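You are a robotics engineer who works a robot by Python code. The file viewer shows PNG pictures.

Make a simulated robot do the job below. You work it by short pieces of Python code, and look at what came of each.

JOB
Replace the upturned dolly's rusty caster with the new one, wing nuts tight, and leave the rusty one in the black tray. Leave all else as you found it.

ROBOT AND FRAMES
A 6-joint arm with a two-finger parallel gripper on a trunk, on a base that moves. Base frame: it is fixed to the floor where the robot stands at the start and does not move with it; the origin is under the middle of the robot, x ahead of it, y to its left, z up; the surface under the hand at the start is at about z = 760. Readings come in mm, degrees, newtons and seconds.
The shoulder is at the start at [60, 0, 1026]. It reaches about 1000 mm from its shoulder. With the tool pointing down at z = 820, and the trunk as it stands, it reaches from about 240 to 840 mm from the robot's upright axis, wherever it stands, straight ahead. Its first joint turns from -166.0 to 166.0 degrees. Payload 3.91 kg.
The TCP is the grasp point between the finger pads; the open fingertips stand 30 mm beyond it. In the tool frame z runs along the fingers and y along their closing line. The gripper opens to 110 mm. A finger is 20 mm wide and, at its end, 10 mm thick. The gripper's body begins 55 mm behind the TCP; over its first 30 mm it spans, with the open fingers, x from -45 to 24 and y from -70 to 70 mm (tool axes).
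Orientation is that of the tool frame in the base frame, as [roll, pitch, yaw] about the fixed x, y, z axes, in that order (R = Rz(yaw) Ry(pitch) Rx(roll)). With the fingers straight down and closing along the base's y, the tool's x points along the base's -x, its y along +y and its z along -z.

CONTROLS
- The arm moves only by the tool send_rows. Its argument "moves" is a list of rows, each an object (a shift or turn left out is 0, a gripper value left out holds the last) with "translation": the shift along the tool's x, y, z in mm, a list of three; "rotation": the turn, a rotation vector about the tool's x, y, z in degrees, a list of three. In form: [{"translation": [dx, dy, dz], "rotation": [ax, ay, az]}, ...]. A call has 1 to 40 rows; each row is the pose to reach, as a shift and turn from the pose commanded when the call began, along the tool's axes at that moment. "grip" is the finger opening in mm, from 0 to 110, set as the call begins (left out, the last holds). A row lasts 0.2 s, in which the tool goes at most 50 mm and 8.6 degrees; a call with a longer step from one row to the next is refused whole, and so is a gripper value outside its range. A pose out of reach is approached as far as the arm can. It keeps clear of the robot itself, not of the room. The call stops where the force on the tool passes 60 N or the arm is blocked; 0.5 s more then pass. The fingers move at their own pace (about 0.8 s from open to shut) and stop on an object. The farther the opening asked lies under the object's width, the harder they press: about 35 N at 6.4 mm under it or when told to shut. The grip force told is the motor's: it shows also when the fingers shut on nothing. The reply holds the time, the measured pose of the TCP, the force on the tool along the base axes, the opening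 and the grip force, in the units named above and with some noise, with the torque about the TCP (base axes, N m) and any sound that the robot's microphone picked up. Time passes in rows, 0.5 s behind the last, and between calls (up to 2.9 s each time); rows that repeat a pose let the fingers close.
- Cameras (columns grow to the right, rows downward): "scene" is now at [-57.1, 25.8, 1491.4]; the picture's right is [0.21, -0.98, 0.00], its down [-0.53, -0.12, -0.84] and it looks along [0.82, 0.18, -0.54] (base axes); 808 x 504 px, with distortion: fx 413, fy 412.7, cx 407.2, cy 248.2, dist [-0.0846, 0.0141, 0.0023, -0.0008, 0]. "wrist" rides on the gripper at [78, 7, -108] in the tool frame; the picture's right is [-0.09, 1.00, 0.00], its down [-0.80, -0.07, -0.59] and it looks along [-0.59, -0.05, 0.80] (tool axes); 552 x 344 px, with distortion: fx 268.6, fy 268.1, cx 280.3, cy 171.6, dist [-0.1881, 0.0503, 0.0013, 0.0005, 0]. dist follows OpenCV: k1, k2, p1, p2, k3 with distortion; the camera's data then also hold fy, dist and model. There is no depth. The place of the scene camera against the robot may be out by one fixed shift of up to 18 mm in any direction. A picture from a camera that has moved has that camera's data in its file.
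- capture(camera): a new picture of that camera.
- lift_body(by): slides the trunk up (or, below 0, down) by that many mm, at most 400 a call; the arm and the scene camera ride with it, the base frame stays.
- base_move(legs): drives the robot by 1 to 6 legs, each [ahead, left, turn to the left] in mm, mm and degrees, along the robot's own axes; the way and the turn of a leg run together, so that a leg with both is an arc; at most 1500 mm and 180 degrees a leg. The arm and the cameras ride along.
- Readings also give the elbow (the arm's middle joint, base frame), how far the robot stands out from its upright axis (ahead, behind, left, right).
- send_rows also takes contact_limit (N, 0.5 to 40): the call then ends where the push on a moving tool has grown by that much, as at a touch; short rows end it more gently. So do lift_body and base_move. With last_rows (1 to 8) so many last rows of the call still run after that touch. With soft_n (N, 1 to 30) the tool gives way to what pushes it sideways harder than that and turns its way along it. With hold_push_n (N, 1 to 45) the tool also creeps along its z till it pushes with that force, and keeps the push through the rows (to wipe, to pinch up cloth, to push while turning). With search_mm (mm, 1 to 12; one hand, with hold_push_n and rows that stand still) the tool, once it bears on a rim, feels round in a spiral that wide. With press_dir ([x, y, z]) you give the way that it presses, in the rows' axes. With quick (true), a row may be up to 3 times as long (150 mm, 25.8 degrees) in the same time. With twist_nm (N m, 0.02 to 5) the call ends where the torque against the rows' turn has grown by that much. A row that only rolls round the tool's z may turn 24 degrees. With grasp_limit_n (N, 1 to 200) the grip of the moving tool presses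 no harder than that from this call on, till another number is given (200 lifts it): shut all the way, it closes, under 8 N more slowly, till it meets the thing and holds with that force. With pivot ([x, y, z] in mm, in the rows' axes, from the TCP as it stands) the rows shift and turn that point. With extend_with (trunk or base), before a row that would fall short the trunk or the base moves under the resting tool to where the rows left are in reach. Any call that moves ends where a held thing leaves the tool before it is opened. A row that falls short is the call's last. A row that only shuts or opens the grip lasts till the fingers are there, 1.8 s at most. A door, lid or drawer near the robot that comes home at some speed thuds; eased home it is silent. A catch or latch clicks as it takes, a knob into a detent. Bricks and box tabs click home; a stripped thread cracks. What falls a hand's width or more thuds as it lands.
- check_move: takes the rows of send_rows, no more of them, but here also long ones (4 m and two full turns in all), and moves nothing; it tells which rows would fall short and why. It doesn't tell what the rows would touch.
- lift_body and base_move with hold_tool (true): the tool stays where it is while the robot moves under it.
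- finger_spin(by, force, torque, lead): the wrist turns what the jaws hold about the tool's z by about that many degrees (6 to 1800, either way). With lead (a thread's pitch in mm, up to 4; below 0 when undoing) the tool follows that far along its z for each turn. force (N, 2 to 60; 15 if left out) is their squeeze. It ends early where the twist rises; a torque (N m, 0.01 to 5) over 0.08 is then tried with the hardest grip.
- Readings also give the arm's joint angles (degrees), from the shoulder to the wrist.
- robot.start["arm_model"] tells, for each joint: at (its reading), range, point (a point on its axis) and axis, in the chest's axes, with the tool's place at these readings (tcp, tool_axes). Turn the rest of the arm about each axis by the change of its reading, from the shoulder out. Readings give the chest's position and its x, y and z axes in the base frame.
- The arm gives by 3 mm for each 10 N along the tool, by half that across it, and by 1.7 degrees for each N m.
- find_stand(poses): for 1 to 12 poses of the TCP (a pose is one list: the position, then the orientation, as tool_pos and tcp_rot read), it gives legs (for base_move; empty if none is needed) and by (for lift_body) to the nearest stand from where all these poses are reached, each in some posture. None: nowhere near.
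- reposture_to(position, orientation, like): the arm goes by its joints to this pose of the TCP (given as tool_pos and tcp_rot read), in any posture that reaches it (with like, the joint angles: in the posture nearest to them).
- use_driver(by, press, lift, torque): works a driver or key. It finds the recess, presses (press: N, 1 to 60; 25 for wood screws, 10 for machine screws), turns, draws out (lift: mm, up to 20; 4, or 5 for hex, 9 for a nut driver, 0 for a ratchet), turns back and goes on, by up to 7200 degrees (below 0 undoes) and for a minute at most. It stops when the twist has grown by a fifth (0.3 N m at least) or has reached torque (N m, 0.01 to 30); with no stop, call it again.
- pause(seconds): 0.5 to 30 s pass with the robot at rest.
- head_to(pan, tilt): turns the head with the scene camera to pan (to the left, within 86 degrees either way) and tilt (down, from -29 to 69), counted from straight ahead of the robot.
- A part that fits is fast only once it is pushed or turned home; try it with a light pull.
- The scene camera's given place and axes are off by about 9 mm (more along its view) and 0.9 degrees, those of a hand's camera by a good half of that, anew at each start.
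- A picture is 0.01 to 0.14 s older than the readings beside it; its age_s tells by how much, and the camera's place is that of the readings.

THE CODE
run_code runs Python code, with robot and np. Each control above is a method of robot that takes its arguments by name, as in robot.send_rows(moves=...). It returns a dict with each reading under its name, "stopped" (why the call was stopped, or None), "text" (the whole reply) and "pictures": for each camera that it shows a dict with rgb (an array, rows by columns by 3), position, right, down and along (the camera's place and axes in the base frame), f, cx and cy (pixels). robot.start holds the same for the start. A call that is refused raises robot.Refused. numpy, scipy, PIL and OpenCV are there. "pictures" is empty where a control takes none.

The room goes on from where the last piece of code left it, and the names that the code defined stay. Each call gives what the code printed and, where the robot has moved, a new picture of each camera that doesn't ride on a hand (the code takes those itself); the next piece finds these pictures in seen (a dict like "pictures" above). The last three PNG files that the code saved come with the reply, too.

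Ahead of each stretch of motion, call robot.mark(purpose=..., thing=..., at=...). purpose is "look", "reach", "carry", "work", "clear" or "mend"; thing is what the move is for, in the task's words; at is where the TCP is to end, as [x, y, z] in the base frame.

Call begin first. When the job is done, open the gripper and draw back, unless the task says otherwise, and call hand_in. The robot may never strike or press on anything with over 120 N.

Request:
begin()

```text
The code runs in /workdir/runs/start0.
t: 0.0
tool_pos: [395.3, 299.0, 1049.6]
tcp_rot: [-179.9, 0.0, -180.0]
ft_force: [0.6, 0.9, 0.7]
torque: [-0.02, 0.0, 0.04]
opening: 110.0
grip_force: 0.2
joint angles: [-50.1, 24.1, 0.0, 88.4, 0.0, 67.5, 50.1]
elbow: [140.8, 103.2, 1439.5]
trunk travel left (down, up): [-441.0, 99.0]
robot x, y, heading: [-1.3, -1.2, -0.3]
stands out: [445.0, 280.0, 396.0, 280.0]
chest position: [0.3, 1.2, 1025.6]
chest axes: [[1.0, 0.0, -0.0004], [0.0, 1.0, -0.001], [0.0004, 0.001, 1.0]]
head pan, tilt: [12.2, 33.0]
at 0 s; pictures: scene
```

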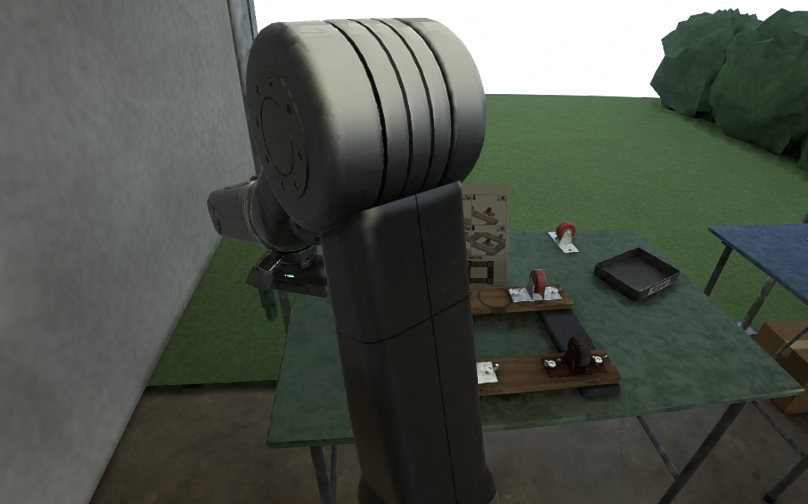

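```python
import cv2, json
from PIL import Image
print({k:v for k,v in robot.start.items() if k not in('pictures','text')})
def save(p,name,scale=1,box=None):
    im=Image.fromarray(p['rgb'] if isinstance(p,dict) else p)
    if box: im=im.crop(box)
    if scale!=1: im=im.resize((int(im.width*scale),int(im.height*scale)),Image.LANCZOS)
    im.save(name)
r=robot.capture(camera='scene'); s0=r['pictures']['scene']
print({k:v for k,v in s0.items() if k!='rgb'})
r=robot.capture(camera='wrist'); w0=r['pictures']['wrist']
print({k:v for k,v in w0.items() if k!='rgb'})
save(s0,'s.png',4,(440,170,720,420)); save(w0,'w.png',2)
print(r.keys())
```

```text
{'stopped': None, 't': 0.0, 'tool_pos': [395.3, 299.0, 1049.6], 'tcp_rot': [-179.9, 0.0, -180.0], 'ft_force': [0.6, 0.9, 0.7], 'torque': [-0.02, 0.0, 0.04], 'opening': 110.0, 'grip_force': 0.2, 'joint angles': [-50.1, 24.1, 0.0, 88.4, 0.0, 67.5, 50.1], 'elbow': [140.8, 103.2, 1439.5], 'trunk travel left (down, up)': [-441.0, 99.0], 'robot x, y, heading': [-1.3, -1.2, -0.3], 'stands out': [445.0, 280.0, 396.0, 280.0], 'chest position': [0.3, 1.2, 1025.6], 'chest axes': [[1.0, 0.0, -0.0004], [0.0, 1.0, -0.001], [0.0004, 0.001, 1.0]], 'head pan, tilt': [12.2, 33.0], 'arm_model': {'at': [-50.12, 24.08, 0.0, 88.42, 0.0, 67.5, 50.11], 'range': [[-164.0, 164.0], [-84.0, 118.0], [0.0, 0.0], [2.0, 152.0], [-164.0, 164.0], [-115.0, 115.0], [-172.0, 172.0]], 'point': [[59.6, -0.9, -179.9], [59.5, -1.0, 0.1], [93.3, 39.2, 118.0], [142.6, 98.2, 413.3], [198.6, 165.2, 323.1], [393.6, 297.1, 229.6], [393.7, 297.2, 159.6]], 'axis': [[0.0004, 0.001, -1.0], [-0.7674, 0.6412, 0.0003], [0.0, 0.0, 0.0], [-0.7674, 0.6412, 0.0003], [0.5926, 0.7093, -0.3817], [-0.7674, 0.6412, 0.0003], [0.0004, 0.001, -1.0]], 'slides': [False, False, False, False, False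, False, False], 'tcp': [393.7, 297.4, 24.6], 'tool_axes': [[-1.0, -0.0001, -0.0004], [-0.0001, 1.0, 0.001], [0.0004, 0.001, -1.0]]}}
{'position': array([ -57.1,   25.8, 1491.4]), 'right': array([ 2.110e-01, -9.775e-01,  9.000e-04]), 'down': array([-0.5325, -0.1157, -0.8385]), 'along': array([ 0.8197,  0.1765, -0.5449]), 'f': 413.0, 'cx': 407.2, 'cy': 248.2, 'fy': 412.7, 'dist': array([-0.0846,  0.0141,  0.0023, -0.0008,  0.    ]), 'model': 'radial', 'age_s': 0.047}
{'position': array([ 318.4,  306.9, 1158.2]), 'right': array([ 8.830e-02,  9.961e-01, -8.000e-04]), 'down': array([ 0.8012, -0.0705,  0.5941]), 'along': array([ 0.5917, -0.0532, -0.8044]), 'f': 268.6, 'cx': 280.3, 'cy': 171.6, 'fy': 268.1, 'dist': array([-0.1881,  0.0503,  0.0013,  0.0005,  0.    ]), 'model': 'radial', 'age_s': 0.042}
dict_keys(['stopped', 'text', 'taken', 'pictures'])
at 0 s; pictures: s.png, w.png
```

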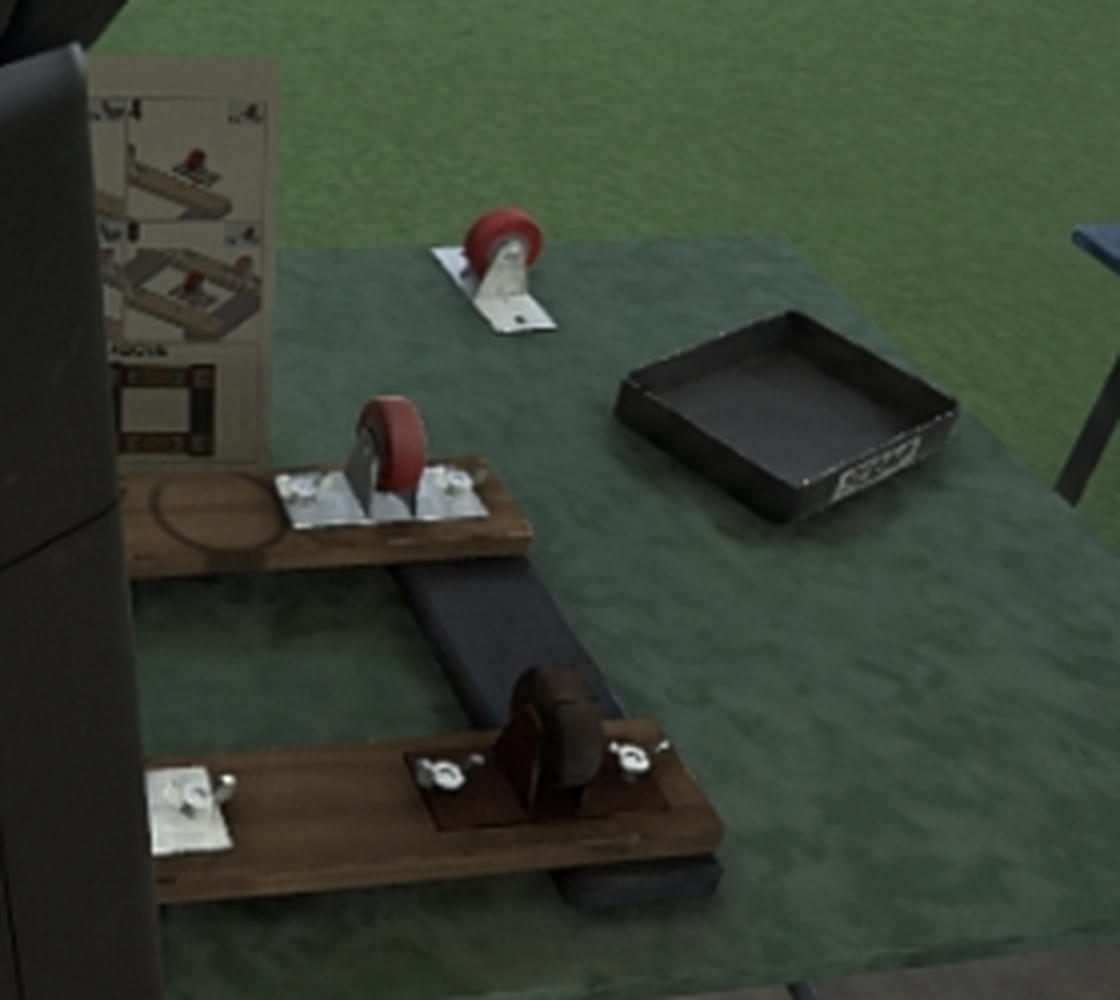

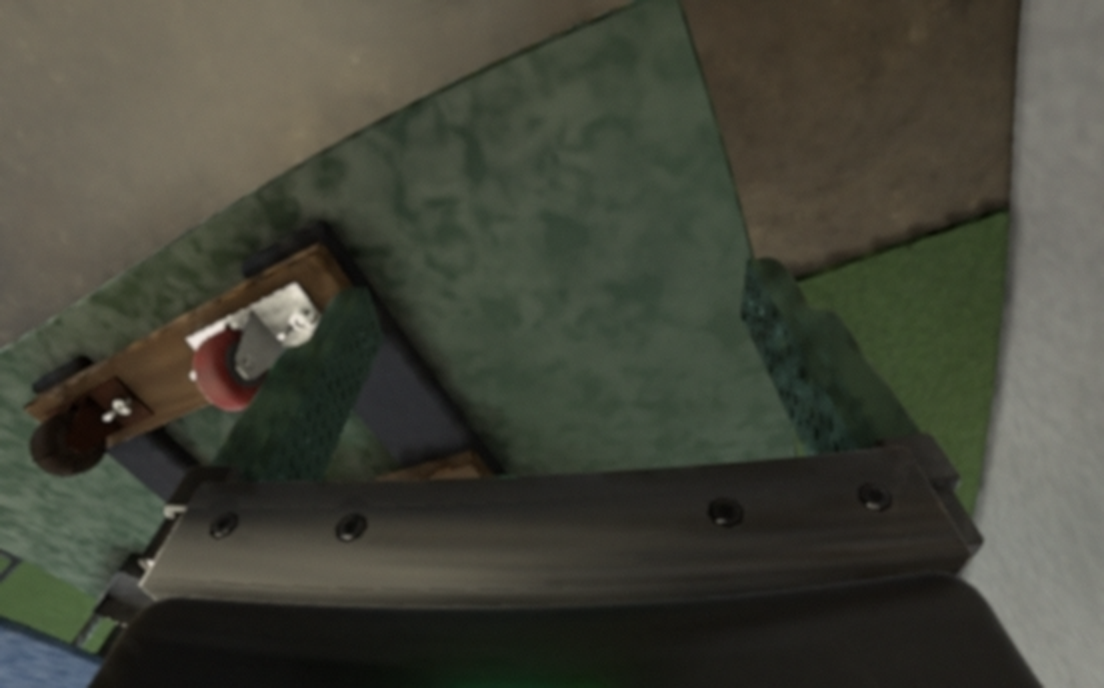

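```python
from scipy.spatial.transform import Rotation as Rot
def K(p): return np.array([[p['f'],0,p['cx']],[0,p.get('fy',p['f']),p['cy']],[0,0,1.]])
def camR(p):
    M=np.array([p['right'],p['down'],p['along']],float).T
    U,_,Vt=np.linalg.svd(M); return U@Vt
def ray(p,u,v):
    xy=cv2.undistortPointsIter(np.array([[[u,v]]],float),K(p),np.array(p['dist'],float),None,None,(3,100,1e-10))[0,0]
    d=camR(p)@np.array([xy[0],xy[1],1]); return np.array(p['position'],float),d/np.linalg.norm(d)
def onz(p,u,v,z):
    o,d=ray(p,u,v); return o+d*(z-o[2])/d[2]
def proj(p,X):
    X=np.atleast_2d(np.array(X,float)); c=(X-p['position'])@camR(p)
    return cv2.projectPoints(c,np.zeros(3),np.zeros(3),K(p),np.array(p['dist'],float))[0][:,0]
def tri(obs):
    A=np.zeros((3,3));b=np.zeros(3);L=[]
    for p,u,v in obs:
        o,d=ray(p,u,v);M=np.eye(3)-np.outer(d,d);A+=M;b+=M@o;L.append((M,o))
    X=np.linalg.solve(A,b);return X,[round(float(np.linalg.norm(M@(X-o))),2) for M,o in L]
np.set_printoptions(precision=2,suppress=True)
c=lambda x,y:(440+x/4-.5,170+y/4-.5)
print('nutL',tri([(s0,*c(447,775)),(w0,117/2,409/2)]))
print('wheel',tri([(s0,*c(558,722)),(w0,66/2,442/2)]))
for n,(x,y),z in [('nutL',(447,775),812),('nutR',(632,759),812),('wheeltop',(555,680),870),('pl',(403,755),802),('pl',(440,830),802),('pl',(672,810),802),('board',(722,822),800),('board',(655,718),800),('board',(160,875),800),('new',(432,248),762),('new',(497,332),762),('new',(556,327),762),('hole',(519,320),762),('tray',(625,380),790),('tray',(792,312),790),('tray',(957,403),790),('tray',(797,487),790),('trayb',(785,523),760),('trayb',(615,412),760),('table',(1120,925),760),('table',(430,1000),760),('table',(780,235),760)]:
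    print(n,onz(s0,*c(x,y),z))
for uv in [(268,443),(803,389)]: print(onz(s0,*uv,760))
save(s0,'s.png',10,(530,325,630,400))
save(s0,'s2.png',8,(455,180,595,310))
```

```text
nutL (array([ 591.31, -149.63,  825.09]), [10.41, 10.41])
wheel (array([ 607.05, -201.4 ,  855.85]), [7.81, 7.81])
nutL [ 589.43 -150.55  812.  ]
nutR [ 620.57 -251.94  812.  ]
wheeltop [ 611.8  -196.37  870.  ]
pl [ 608.92 -130.04  802.  ]
pl [ 559.52 -146.98  802.  ]
pl [ 597.07 -271.94  802.  ]
board [ 595.44 -298.39  800.  ]
board [ 667.21 -275.    800.  ]
board [503.36  -4.38 800.  ]
new [1250.06 -195.13  762.  ]
new [1123.53 -238.11  762.  ]
new [1141.83 -287.15  762.  ]
hole [1146.07 -258.04  762.  ]
tray [1031.44 -317.6   790.  ]
tray [1161.37 -470.64  790.  ]
tray [1054.58 -566.25  790.  ]
tray [ 922.2 -416.8  790. ]
trayb [ 919.5  -416.91  760.  ]
trayb [1031.81 -317.48  760.  ]
table [ 598.55 -523.03  760.  ]
table [ 484.93 -145.97  760.  ]
table [1349.98 -514.37  760.  ]
[319.43 378.4  760.  ]
[ 666.36 -735.78  760.  ]
at 0 s; pictures: s.png, s2.png
```

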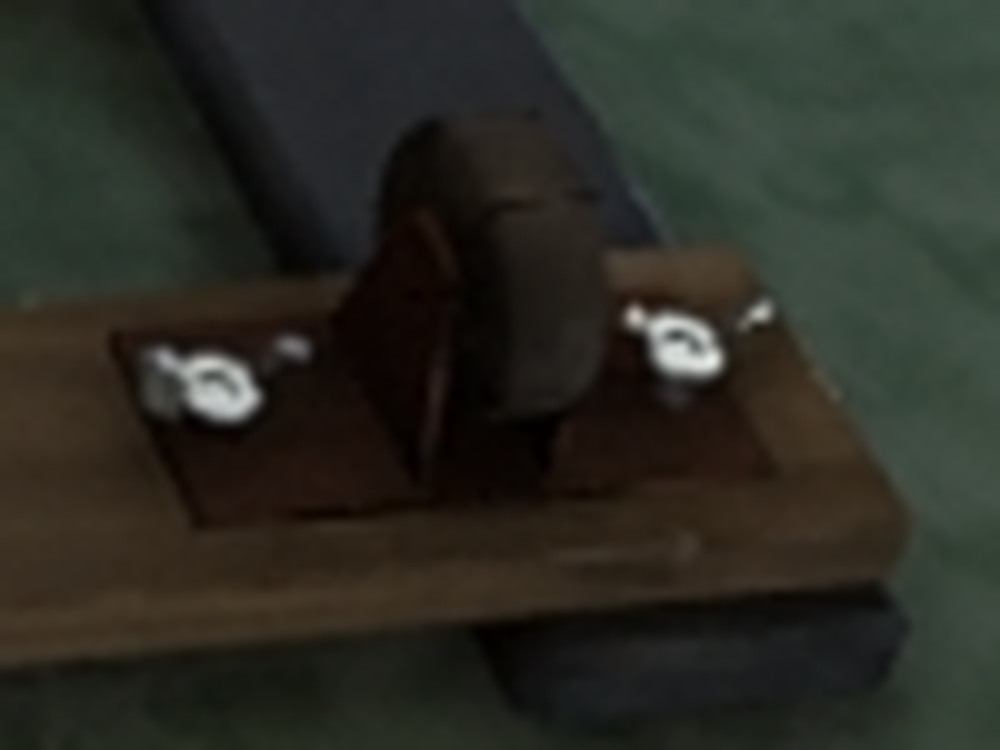

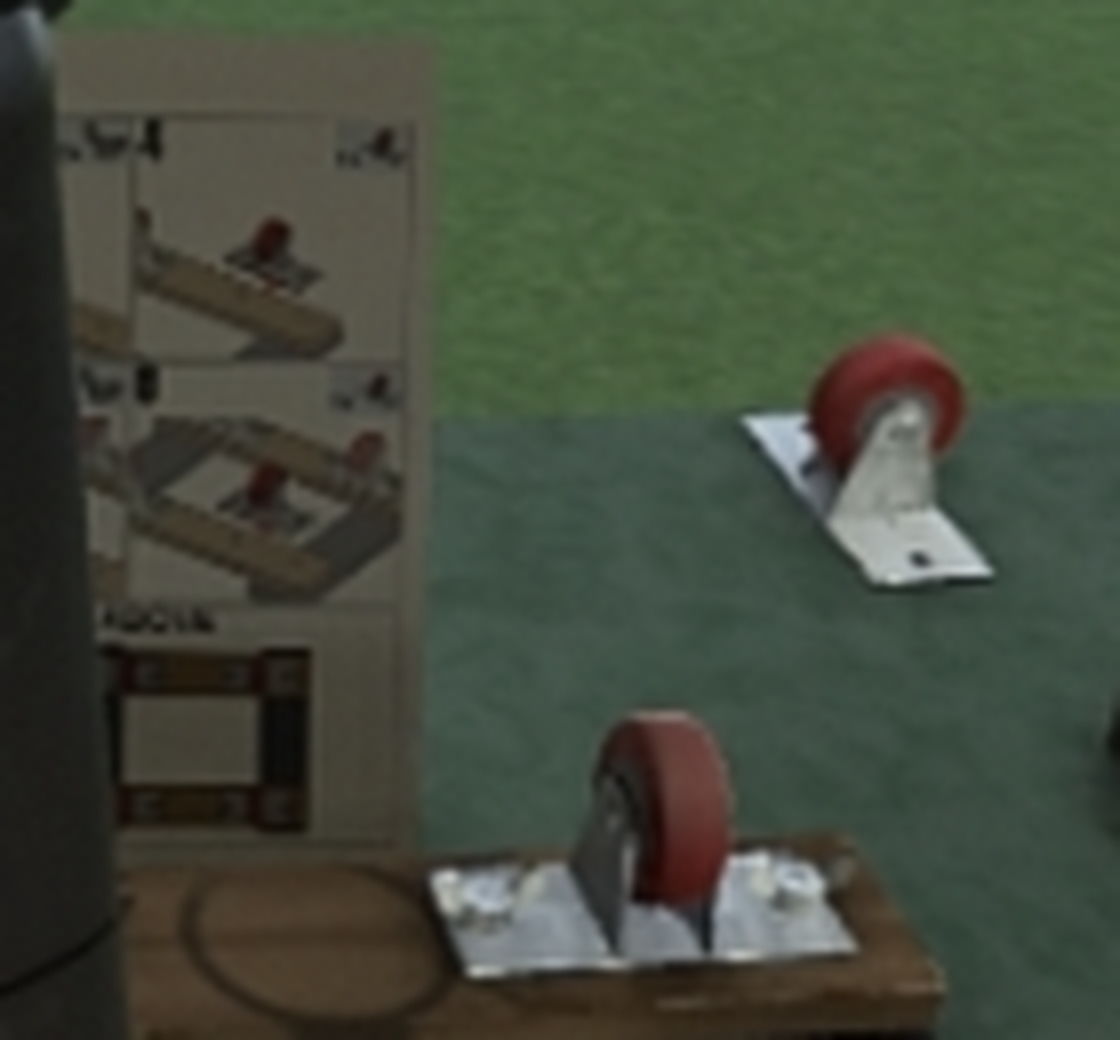

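```python
robot.mark(purpose='look',thing='floor between the base and the table',at=[395,299,1050])
r=robot.head_to(pan=-55,tilt=62)
print(r['text'])
s1=robot.capture(camera='scene')['pictures']['scene']; save(s1,'s.png',2)
for P in ([[1196,-241,810,180,0,-71]],[[1196,-241,810,180,0,-71],[1040,-440,830,180,0,180],[590,-150,830,180,0,180],[620,-252,830,180,0,180],[605,-200,950,180,0,180]]):
    print(robot.find_stand(poses=P))
```

```text
t: 1.8
tool_pos: [395.6, 298.9, 1049.5]
tcp_rot: [-179.9, 0.0, -180.0]
ft_force: [-0.5, -0.7, -0.3]
torque: [0.03, 0.0, 0.01]
opening: 110.0
grip_force: 0.0
joint angles: [-50.1, 24.1, 0.0, 88.4, 0.0, 67.6, 50.1]
elbow: [144.1, 100.6, 1437.6]
trunk travel left (down, up): [-441.0, 99.0]
robot x, y, heading: [-1.3, -1.2, -0.3]
stands out: [445.0, 280.0, 397.0, 280.0]
chest position: [0.3, 1.2, 1025.6]
chest axes: [[1.0, 0.0, -0.0004], [0.0, 1.0, -0.001], [0.0004, 0.001, 1.0]]
head pan, tilt: [-55.0, 62.0]
{'stopped': None, 'text': 'legs: [[525.0, -225.0, 0.0]]\nby: -200.0', 'legs': [[525.0, -225.0, 0.0]], 'by': -200.0, 'pictures': {}}
{'stopped': None, 'text': 'legs: [[600.0, -375.0, 0.0]]\nby: -300.0', 'legs': [[600.0, -375.0, 0.0]], 'by': -300.0, 'pictures': {}}
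at 2 s; pictures: scene, s.png
```

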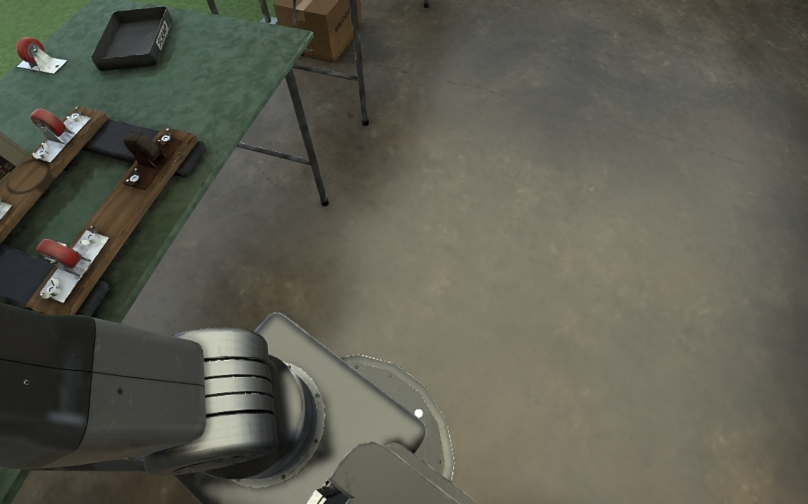

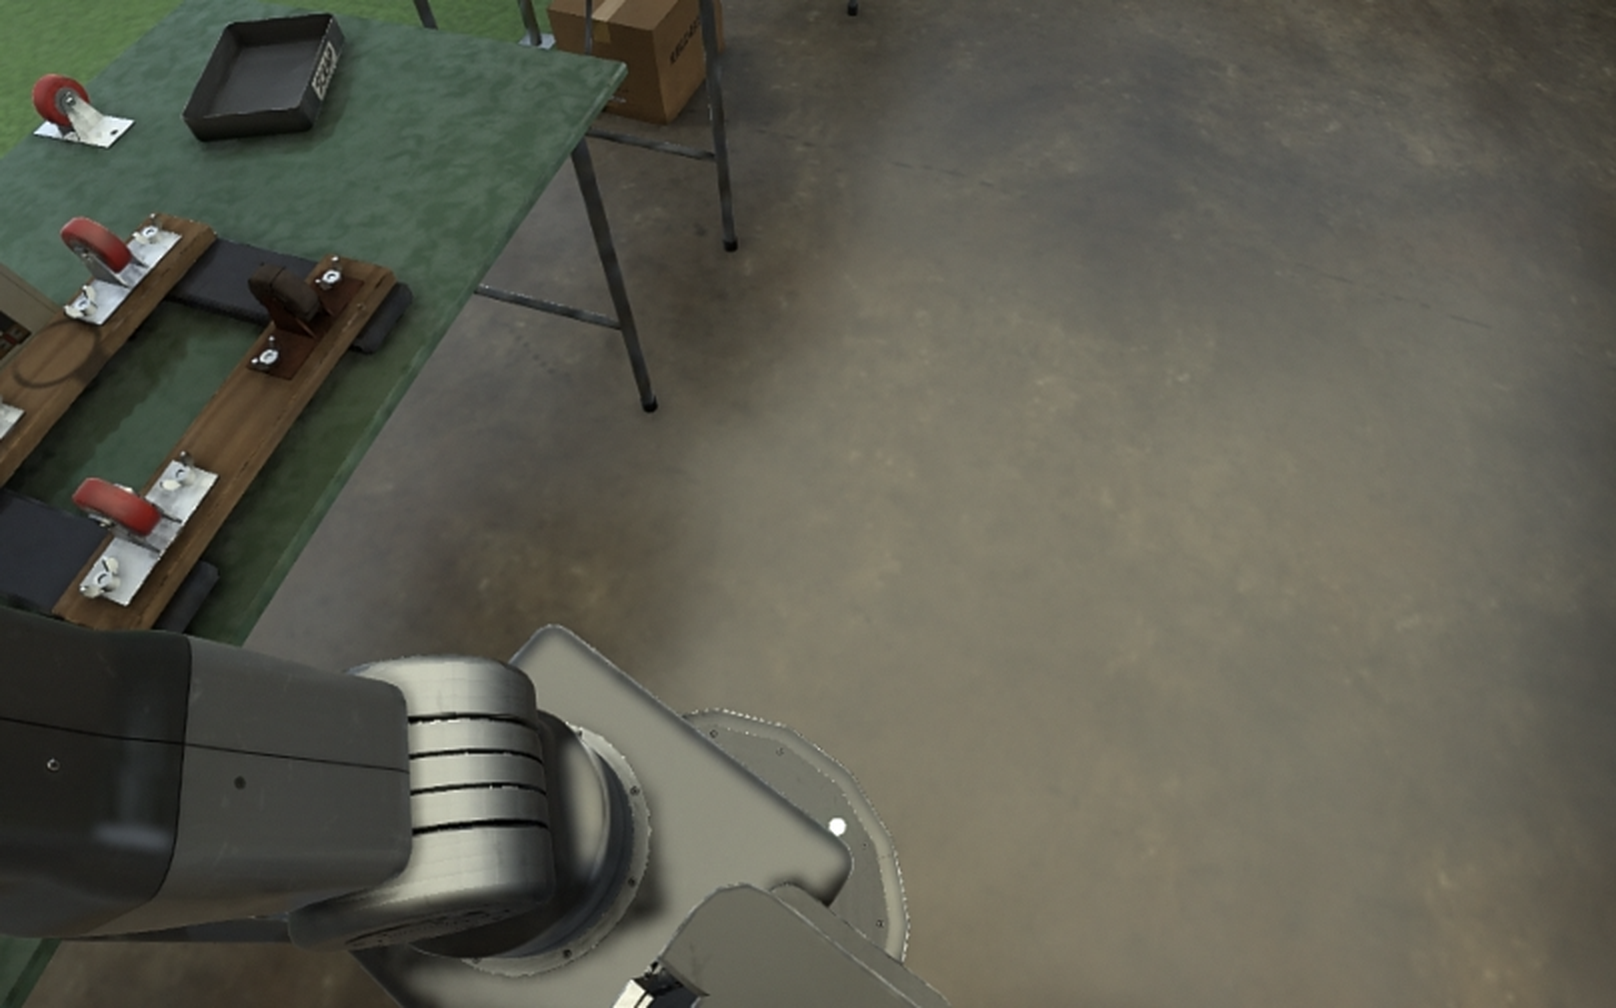

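```python
print(s1['position'])
h=lambda x,y:(x/2-.25,y/2-.25)
ang=np.radians(17.3); A=np.array([np.cos(ang),np.sin(ang),0]); L=np.array([-np.sin(ang),np.cos(ang),0])
al=lambda X:np.array([X@A,X@L,X[2]])
for n,(x,y),z in [('shelf',(553,620),846),('shelf',(858,855),846),('shelf',(352,955),846),('base',(720,710),300),('base',(850,778),300),('base',(908,920),300),('base',(720,710),200),('base',(850,778),200),('base',(908,920),200),('leg',(650,408),0),('leg2',(730,248),0),('tc',(626,65),760),('te',(235,635),760),('te',(20,960),760),('nutL',(268,357),812),('nutR',(329,277),812),('new',(34,133),762),('new',(108,147),762),('new',(134,121),762),('tray',(183,115),790),('tray',(228,22),790),('tray',(332,13),790),('tray',(303,105),790)]:
    X=onz(s1,*h(x,y),z);print(n,X,al(X))
print('blue',al(onz(s0,709,228,760)))
print('sheet',al(onz(s0,507,287,800)),al(onz(s0,507,287,760)))
print(robot.start['arm_model'])
save(s1,'s.png',10,(110,115,210,200))
save(s1,'s2.png',10,(20,215,120,315))
```

```text
[-124.3  -63.1 1441.4]
shelf [ 159.44 -121.01  846.  ] [ 116.25 -162.95  846.  ]
shelf [-123.01 -116.41  846.  ] [-152.07  -74.57  846.  ]
shelf [110.3 128.7 846. ] [143.58  90.08 846.  ]
base [ 138.94 -212.07  300.  ] [  69.59 -243.79  300.  ]
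base [ -59.21 -239.59  300.  ] [-127.78 -211.15  300.  ]
base [-216.2  -137.02  300.  ] [-247.16  -66.53  300.  ]
base [ 162.   -225.12  200.  ] [  87.73 -263.11  200.  ]
base [ -53.51 -255.06  200.  ] [-126.94 -227.61  200.  ]
base [-224.25 -143.49  200.  ] [-256.78  -70.31  200.  ]
leg [ 720.48 -666.08    0.  ] [ 489.81 -850.2     0.  ]
leg2 [  865.46 -1126.13     0.  ] [  491.42 -1332.55     0.  ]
tc [ 671.45 -756.08  760.  ] [ 416.24 -921.55  760.  ]
te [426.76  50.03 760.  ] [422.33 -79.14 760.  ]
te [354.54 323.34 760.  ] [434.65 203.28 760.  ]
nutL [ 601.32 -156.13  812.  ] [ 527.69 -327.89  812.  ]
nutR [ 634.63 -260.01  812.  ] [ 528.6  -436.97  812.  ]
new [1287.38 -211.25  762.  ] [1166.32 -584.52  762.  ]
new [1157.39 -254.37  762.  ] [1029.39 -587.05  762.  ]
new [1175.19 -305.14  762.  ] [1031.28 -640.8   762.  ]
tray [1070.41 -338.86  790.  ] [ 921.22 -641.85  790.  ]
tray [1205.95 -498.91  790.  ] [1003.03 -834.96  790.  ]
tray [1082.96 -593.6   790.  ] [ 857.44 -888.79  790.  ]
tray [ 940.44 -438.74  790.  ] [ 767.42 -698.56  790.  ]
blue [ 1116.57 -1189.56   760.  ]
sheet [ 797.88 -305.12  800.  ] [ 846.75 -325.18  760.  ]
{'at': [-50.12, 24.08, 0.0, 88.42, 0.0, 67.5, 50.11], 'range': [[-164.0, 164.0], [-84.0, 118.0], [0.0, 0.0], [2.0, 152.0], [-164.0, 164.0], [-115.0, 115.0], [-172.0, 172.0]], 'point': [[59.6, -0.9, -179.9], [59.5, -1.0, 0.1], [93.3, 39.2, 118.0], [142.6, 98.2, 413.3], [198.6, 165.2, 323.1], [393.6, 297.1, 229.6], [393.7, 297.2, 159.6]], 'axis': [[0.0004, 0.001, -1.0], [-0.7674, 0.6412, 0.0003], [0.0, 0.0, 0.0], [-0.7674, 0.6412, 0.0003], [0.5926, 0.7093, -0.3817], [-0.7674, 0.6412, 0.0003], [0.0004, 0.001, -1.0]], 'slides': [False, False, False, False, False, False, False], 'tcp': [393.7, 297.4, 24.6], 'tool_axes': [[-1.0, -0.0001, -0.0004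], [-0.0001, 1.0, 0.001], [0.0004, 0.001, -1.0]]}
at 2 s; pictures: s.png, s2.png
```

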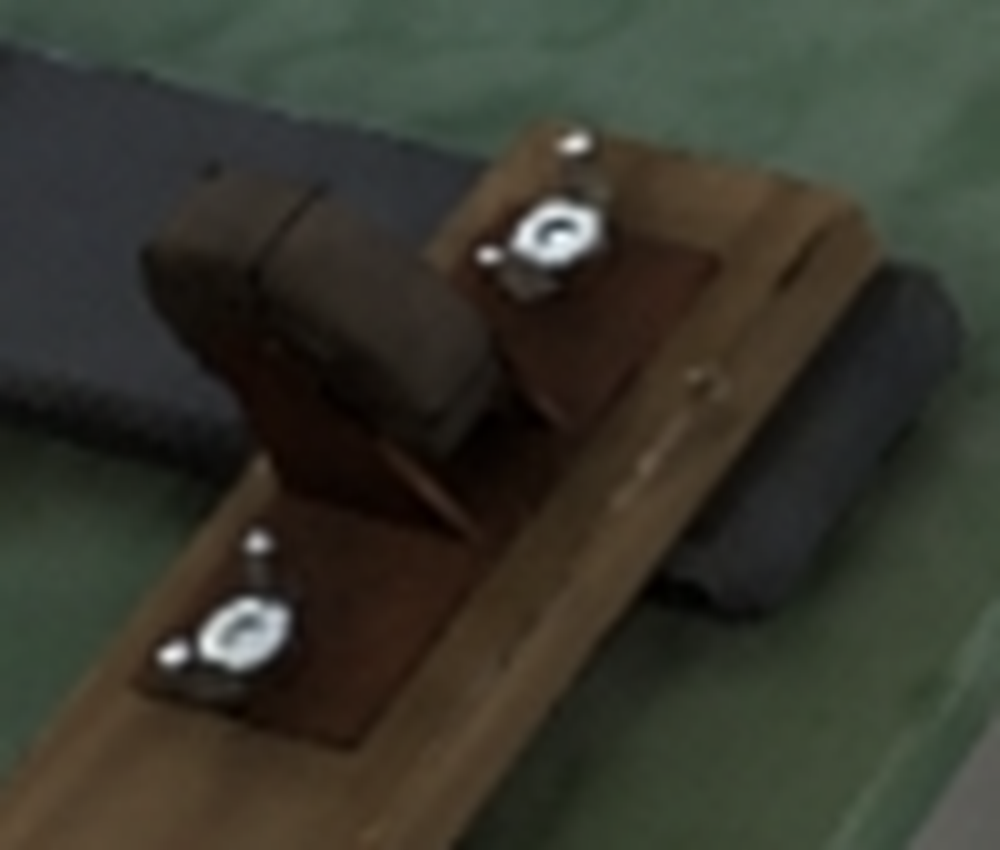

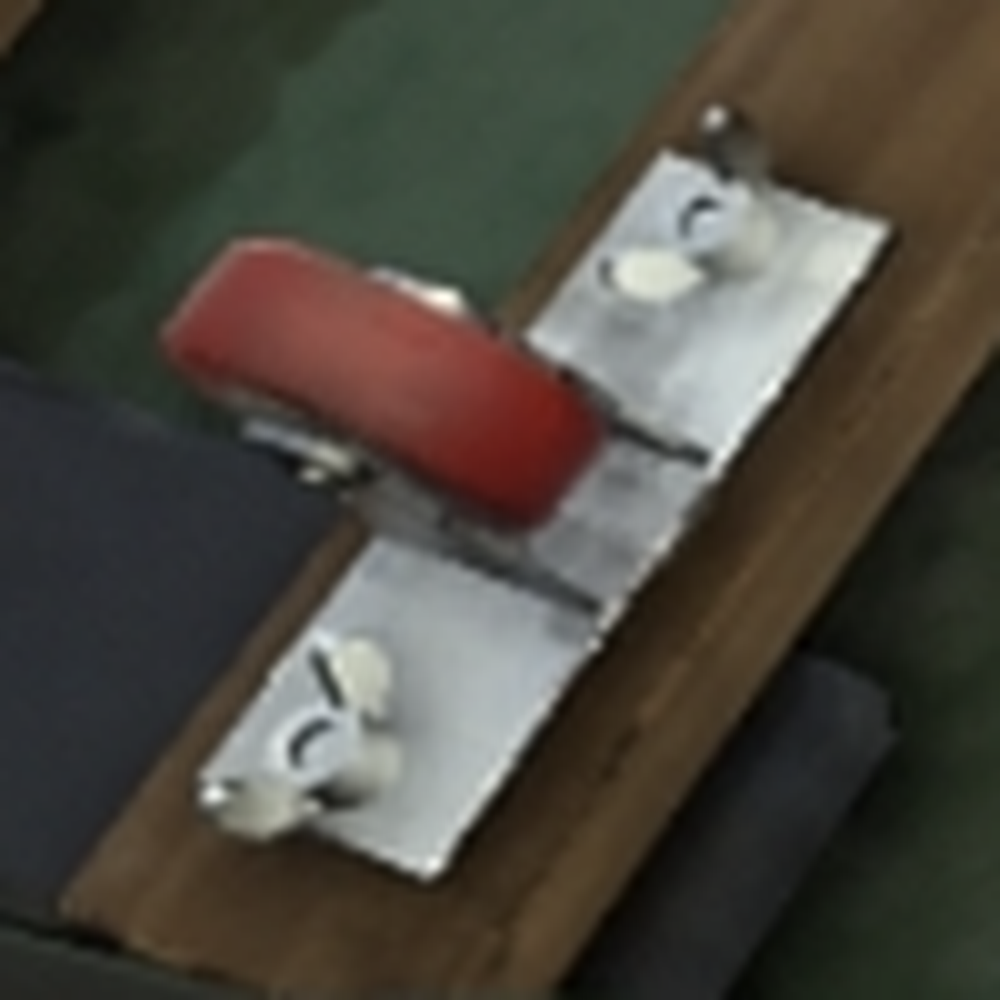

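```python
from PIL import ImageDraw
def grid(p,name,box,scale,step=10,pts=None,gamma=1.0):
    a=p['rgb'] if isinstance(p,dict) else p
    a=(255*(np.clip(a,0,255)/255.)**gamma).astype(np.uint8)
    im=Image.fromarray(a).crop(box); im=im.resize((im.width*scale,im.height*scale),Image.BICUBIC)
    d=ImageDraw.Draw(im)
    f=lambda u,v:((u-box[0]+.5)*scale,(v-box[1]+.5)*scale)
    if step:
      for u in range(-(-box[0]//step)*step,box[2],step):
        x,_=f(u,0); d.line([x,0,x,8],fill='yellow'); d.text((x+2,8),str(u),fill='yellow')
      for v in range(-(-box[1]//step)*step,box[3],step):
        _,y=f(0,v); d.line([0,y,8,y],fill='yellow'); d.text((10,y-5),str(v),fill='yellow')
    if pts is not None:
        for u,v in pts:
            x,y=f(u,v); d.ellipse([x-1.5,y-1.5,x+1.5,y+1.5],fill='magenta')
    im.save(name)
def shot(cam,n=6):
    ps=[robot.capture(camera=cam)['pictures'][cam] for _ in range(n)]
    p=dict(ps[-1]); p['rgb']=np.round(np.mean([q['rgb'] for q in ps],0)).astype(np.uint8)
    for k in('position','right','down','along'): p[k]=np.mean([q[k] for q in ps],0)
    return p
print(proj(s0,[[395,359,1020],[395,239,1020]]), proj(w0,[[395.3,354,1019.6],[395.3,244,1019.6]]))
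grid(s0,'a.png',(460,210,690,410),5,gamma=.7)
grid(s1,'b.png',(0,0,330,330),4,gamma=.7)
grid(s0,'c.png',(235,240,375,460),5,gamma=.7,pts=proj(s0,[[395,359,1020]]))
```

```text
[[269.75 317.35]
 [337.07 328.49]] [[371.43 131.02]
 [189.21 145.07]]
at 2 s; pictures: a.png, b.png, c.png
```

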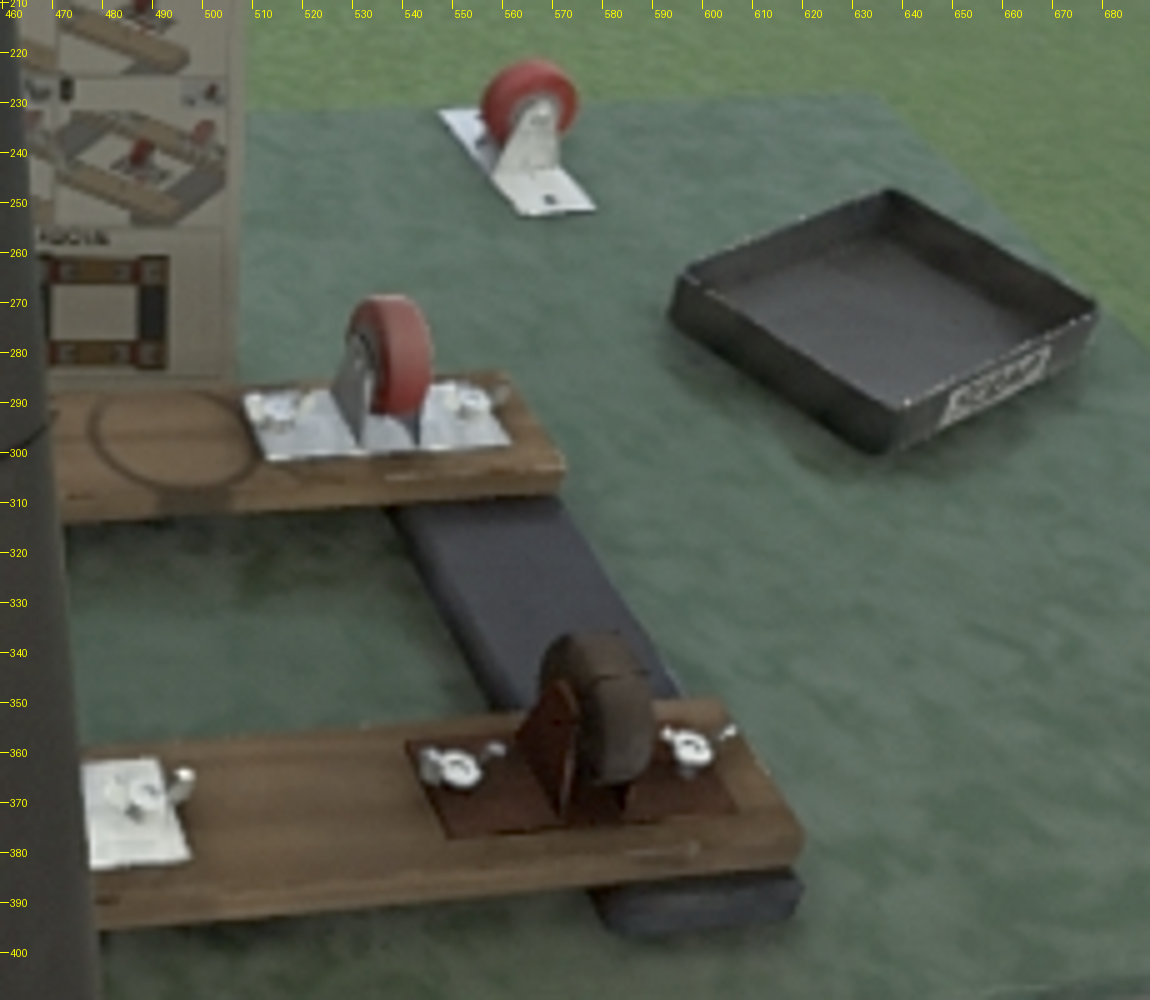

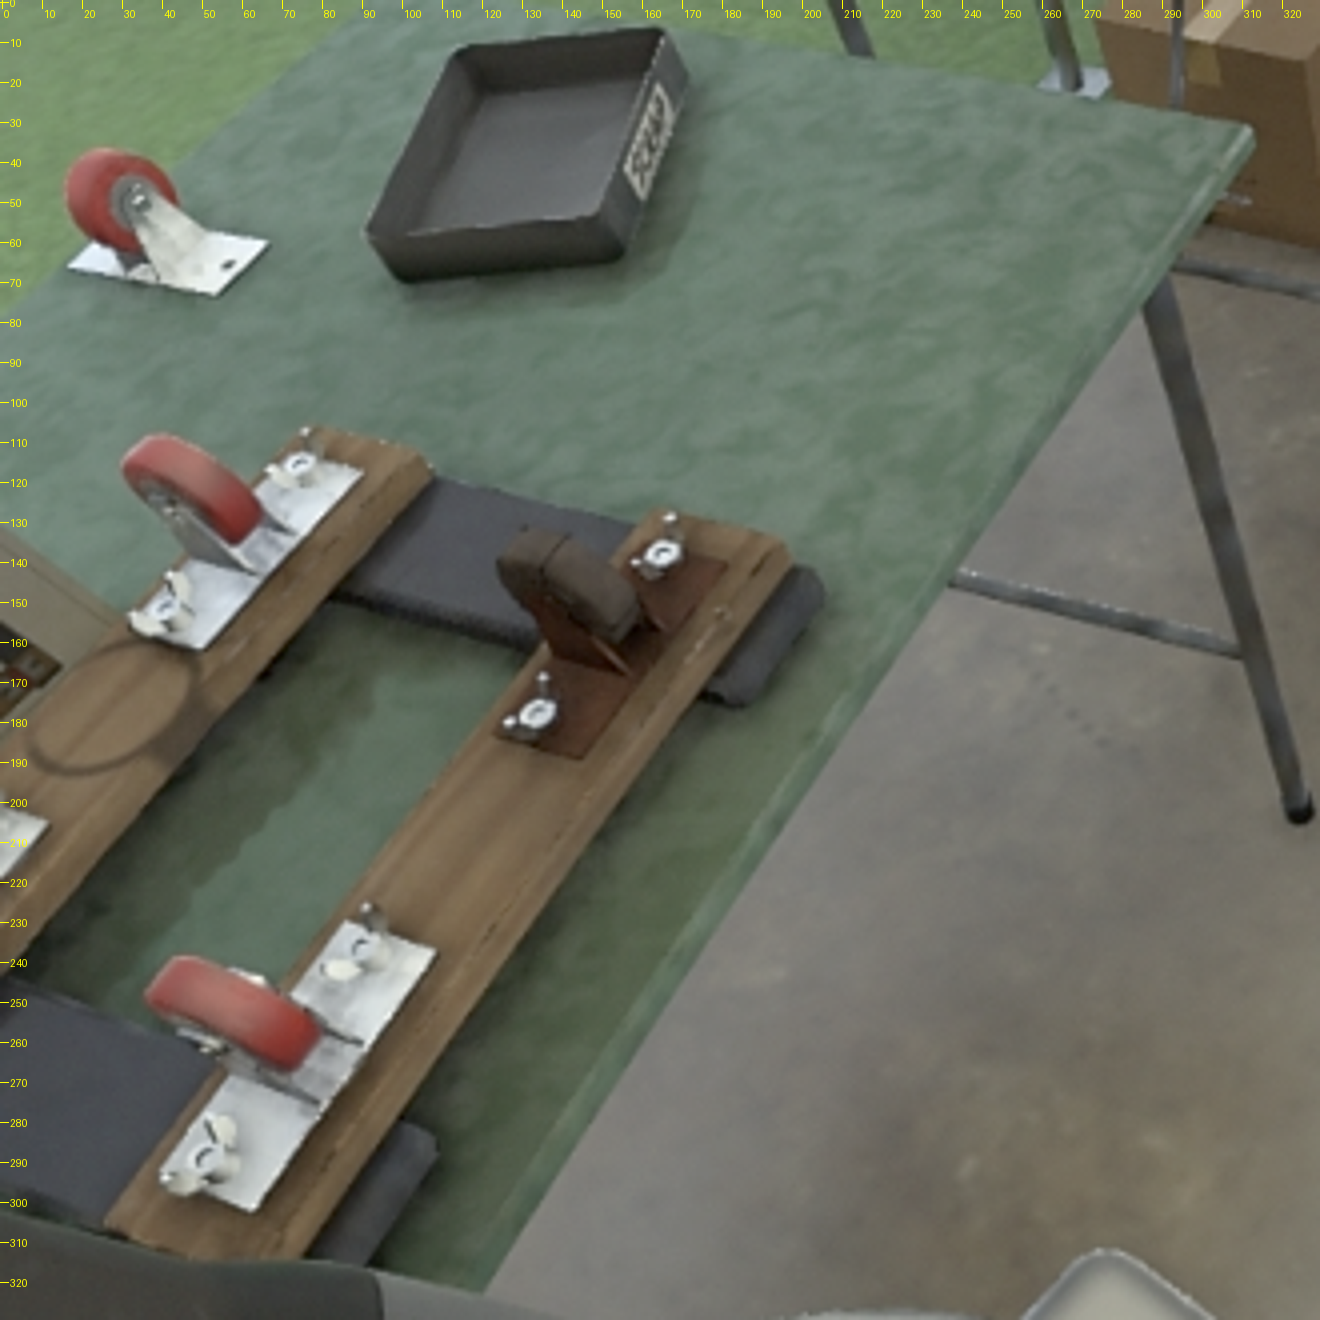

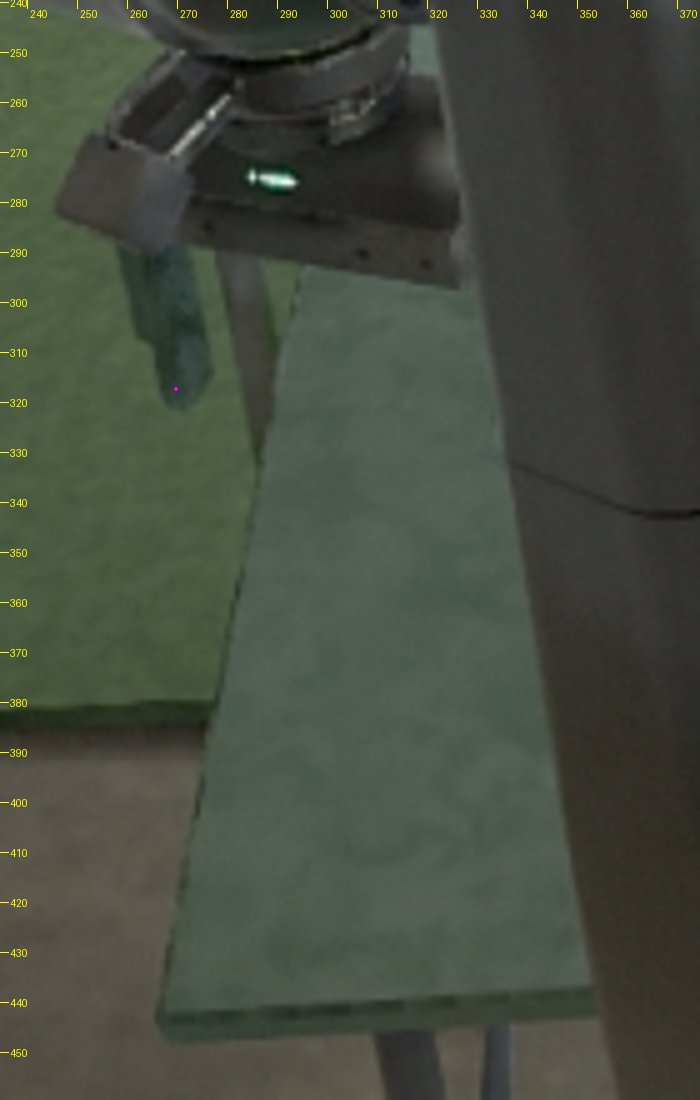

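```python
w0=shot('wrist',8)
grid(w0,'a.png',(0,100,200,260),6,gamma=.7,pts=proj(w0,[[395.3+d,244,z] for d in(-10,0,10) for z in (1019.6,1049.6)]))
grid(w0,'b.png',(300,0,500,240),5,gamma=.6,pts=proj(w0,[[395.3+d,354,z] for d in(-10,0,10) for z in (1019.6,1049.6)]))
grid(s0,'c.png',(620,330,808,504),5,gamma=.7)
```

```text
at 2 s; pictures: a.png, b.png, c.png
```

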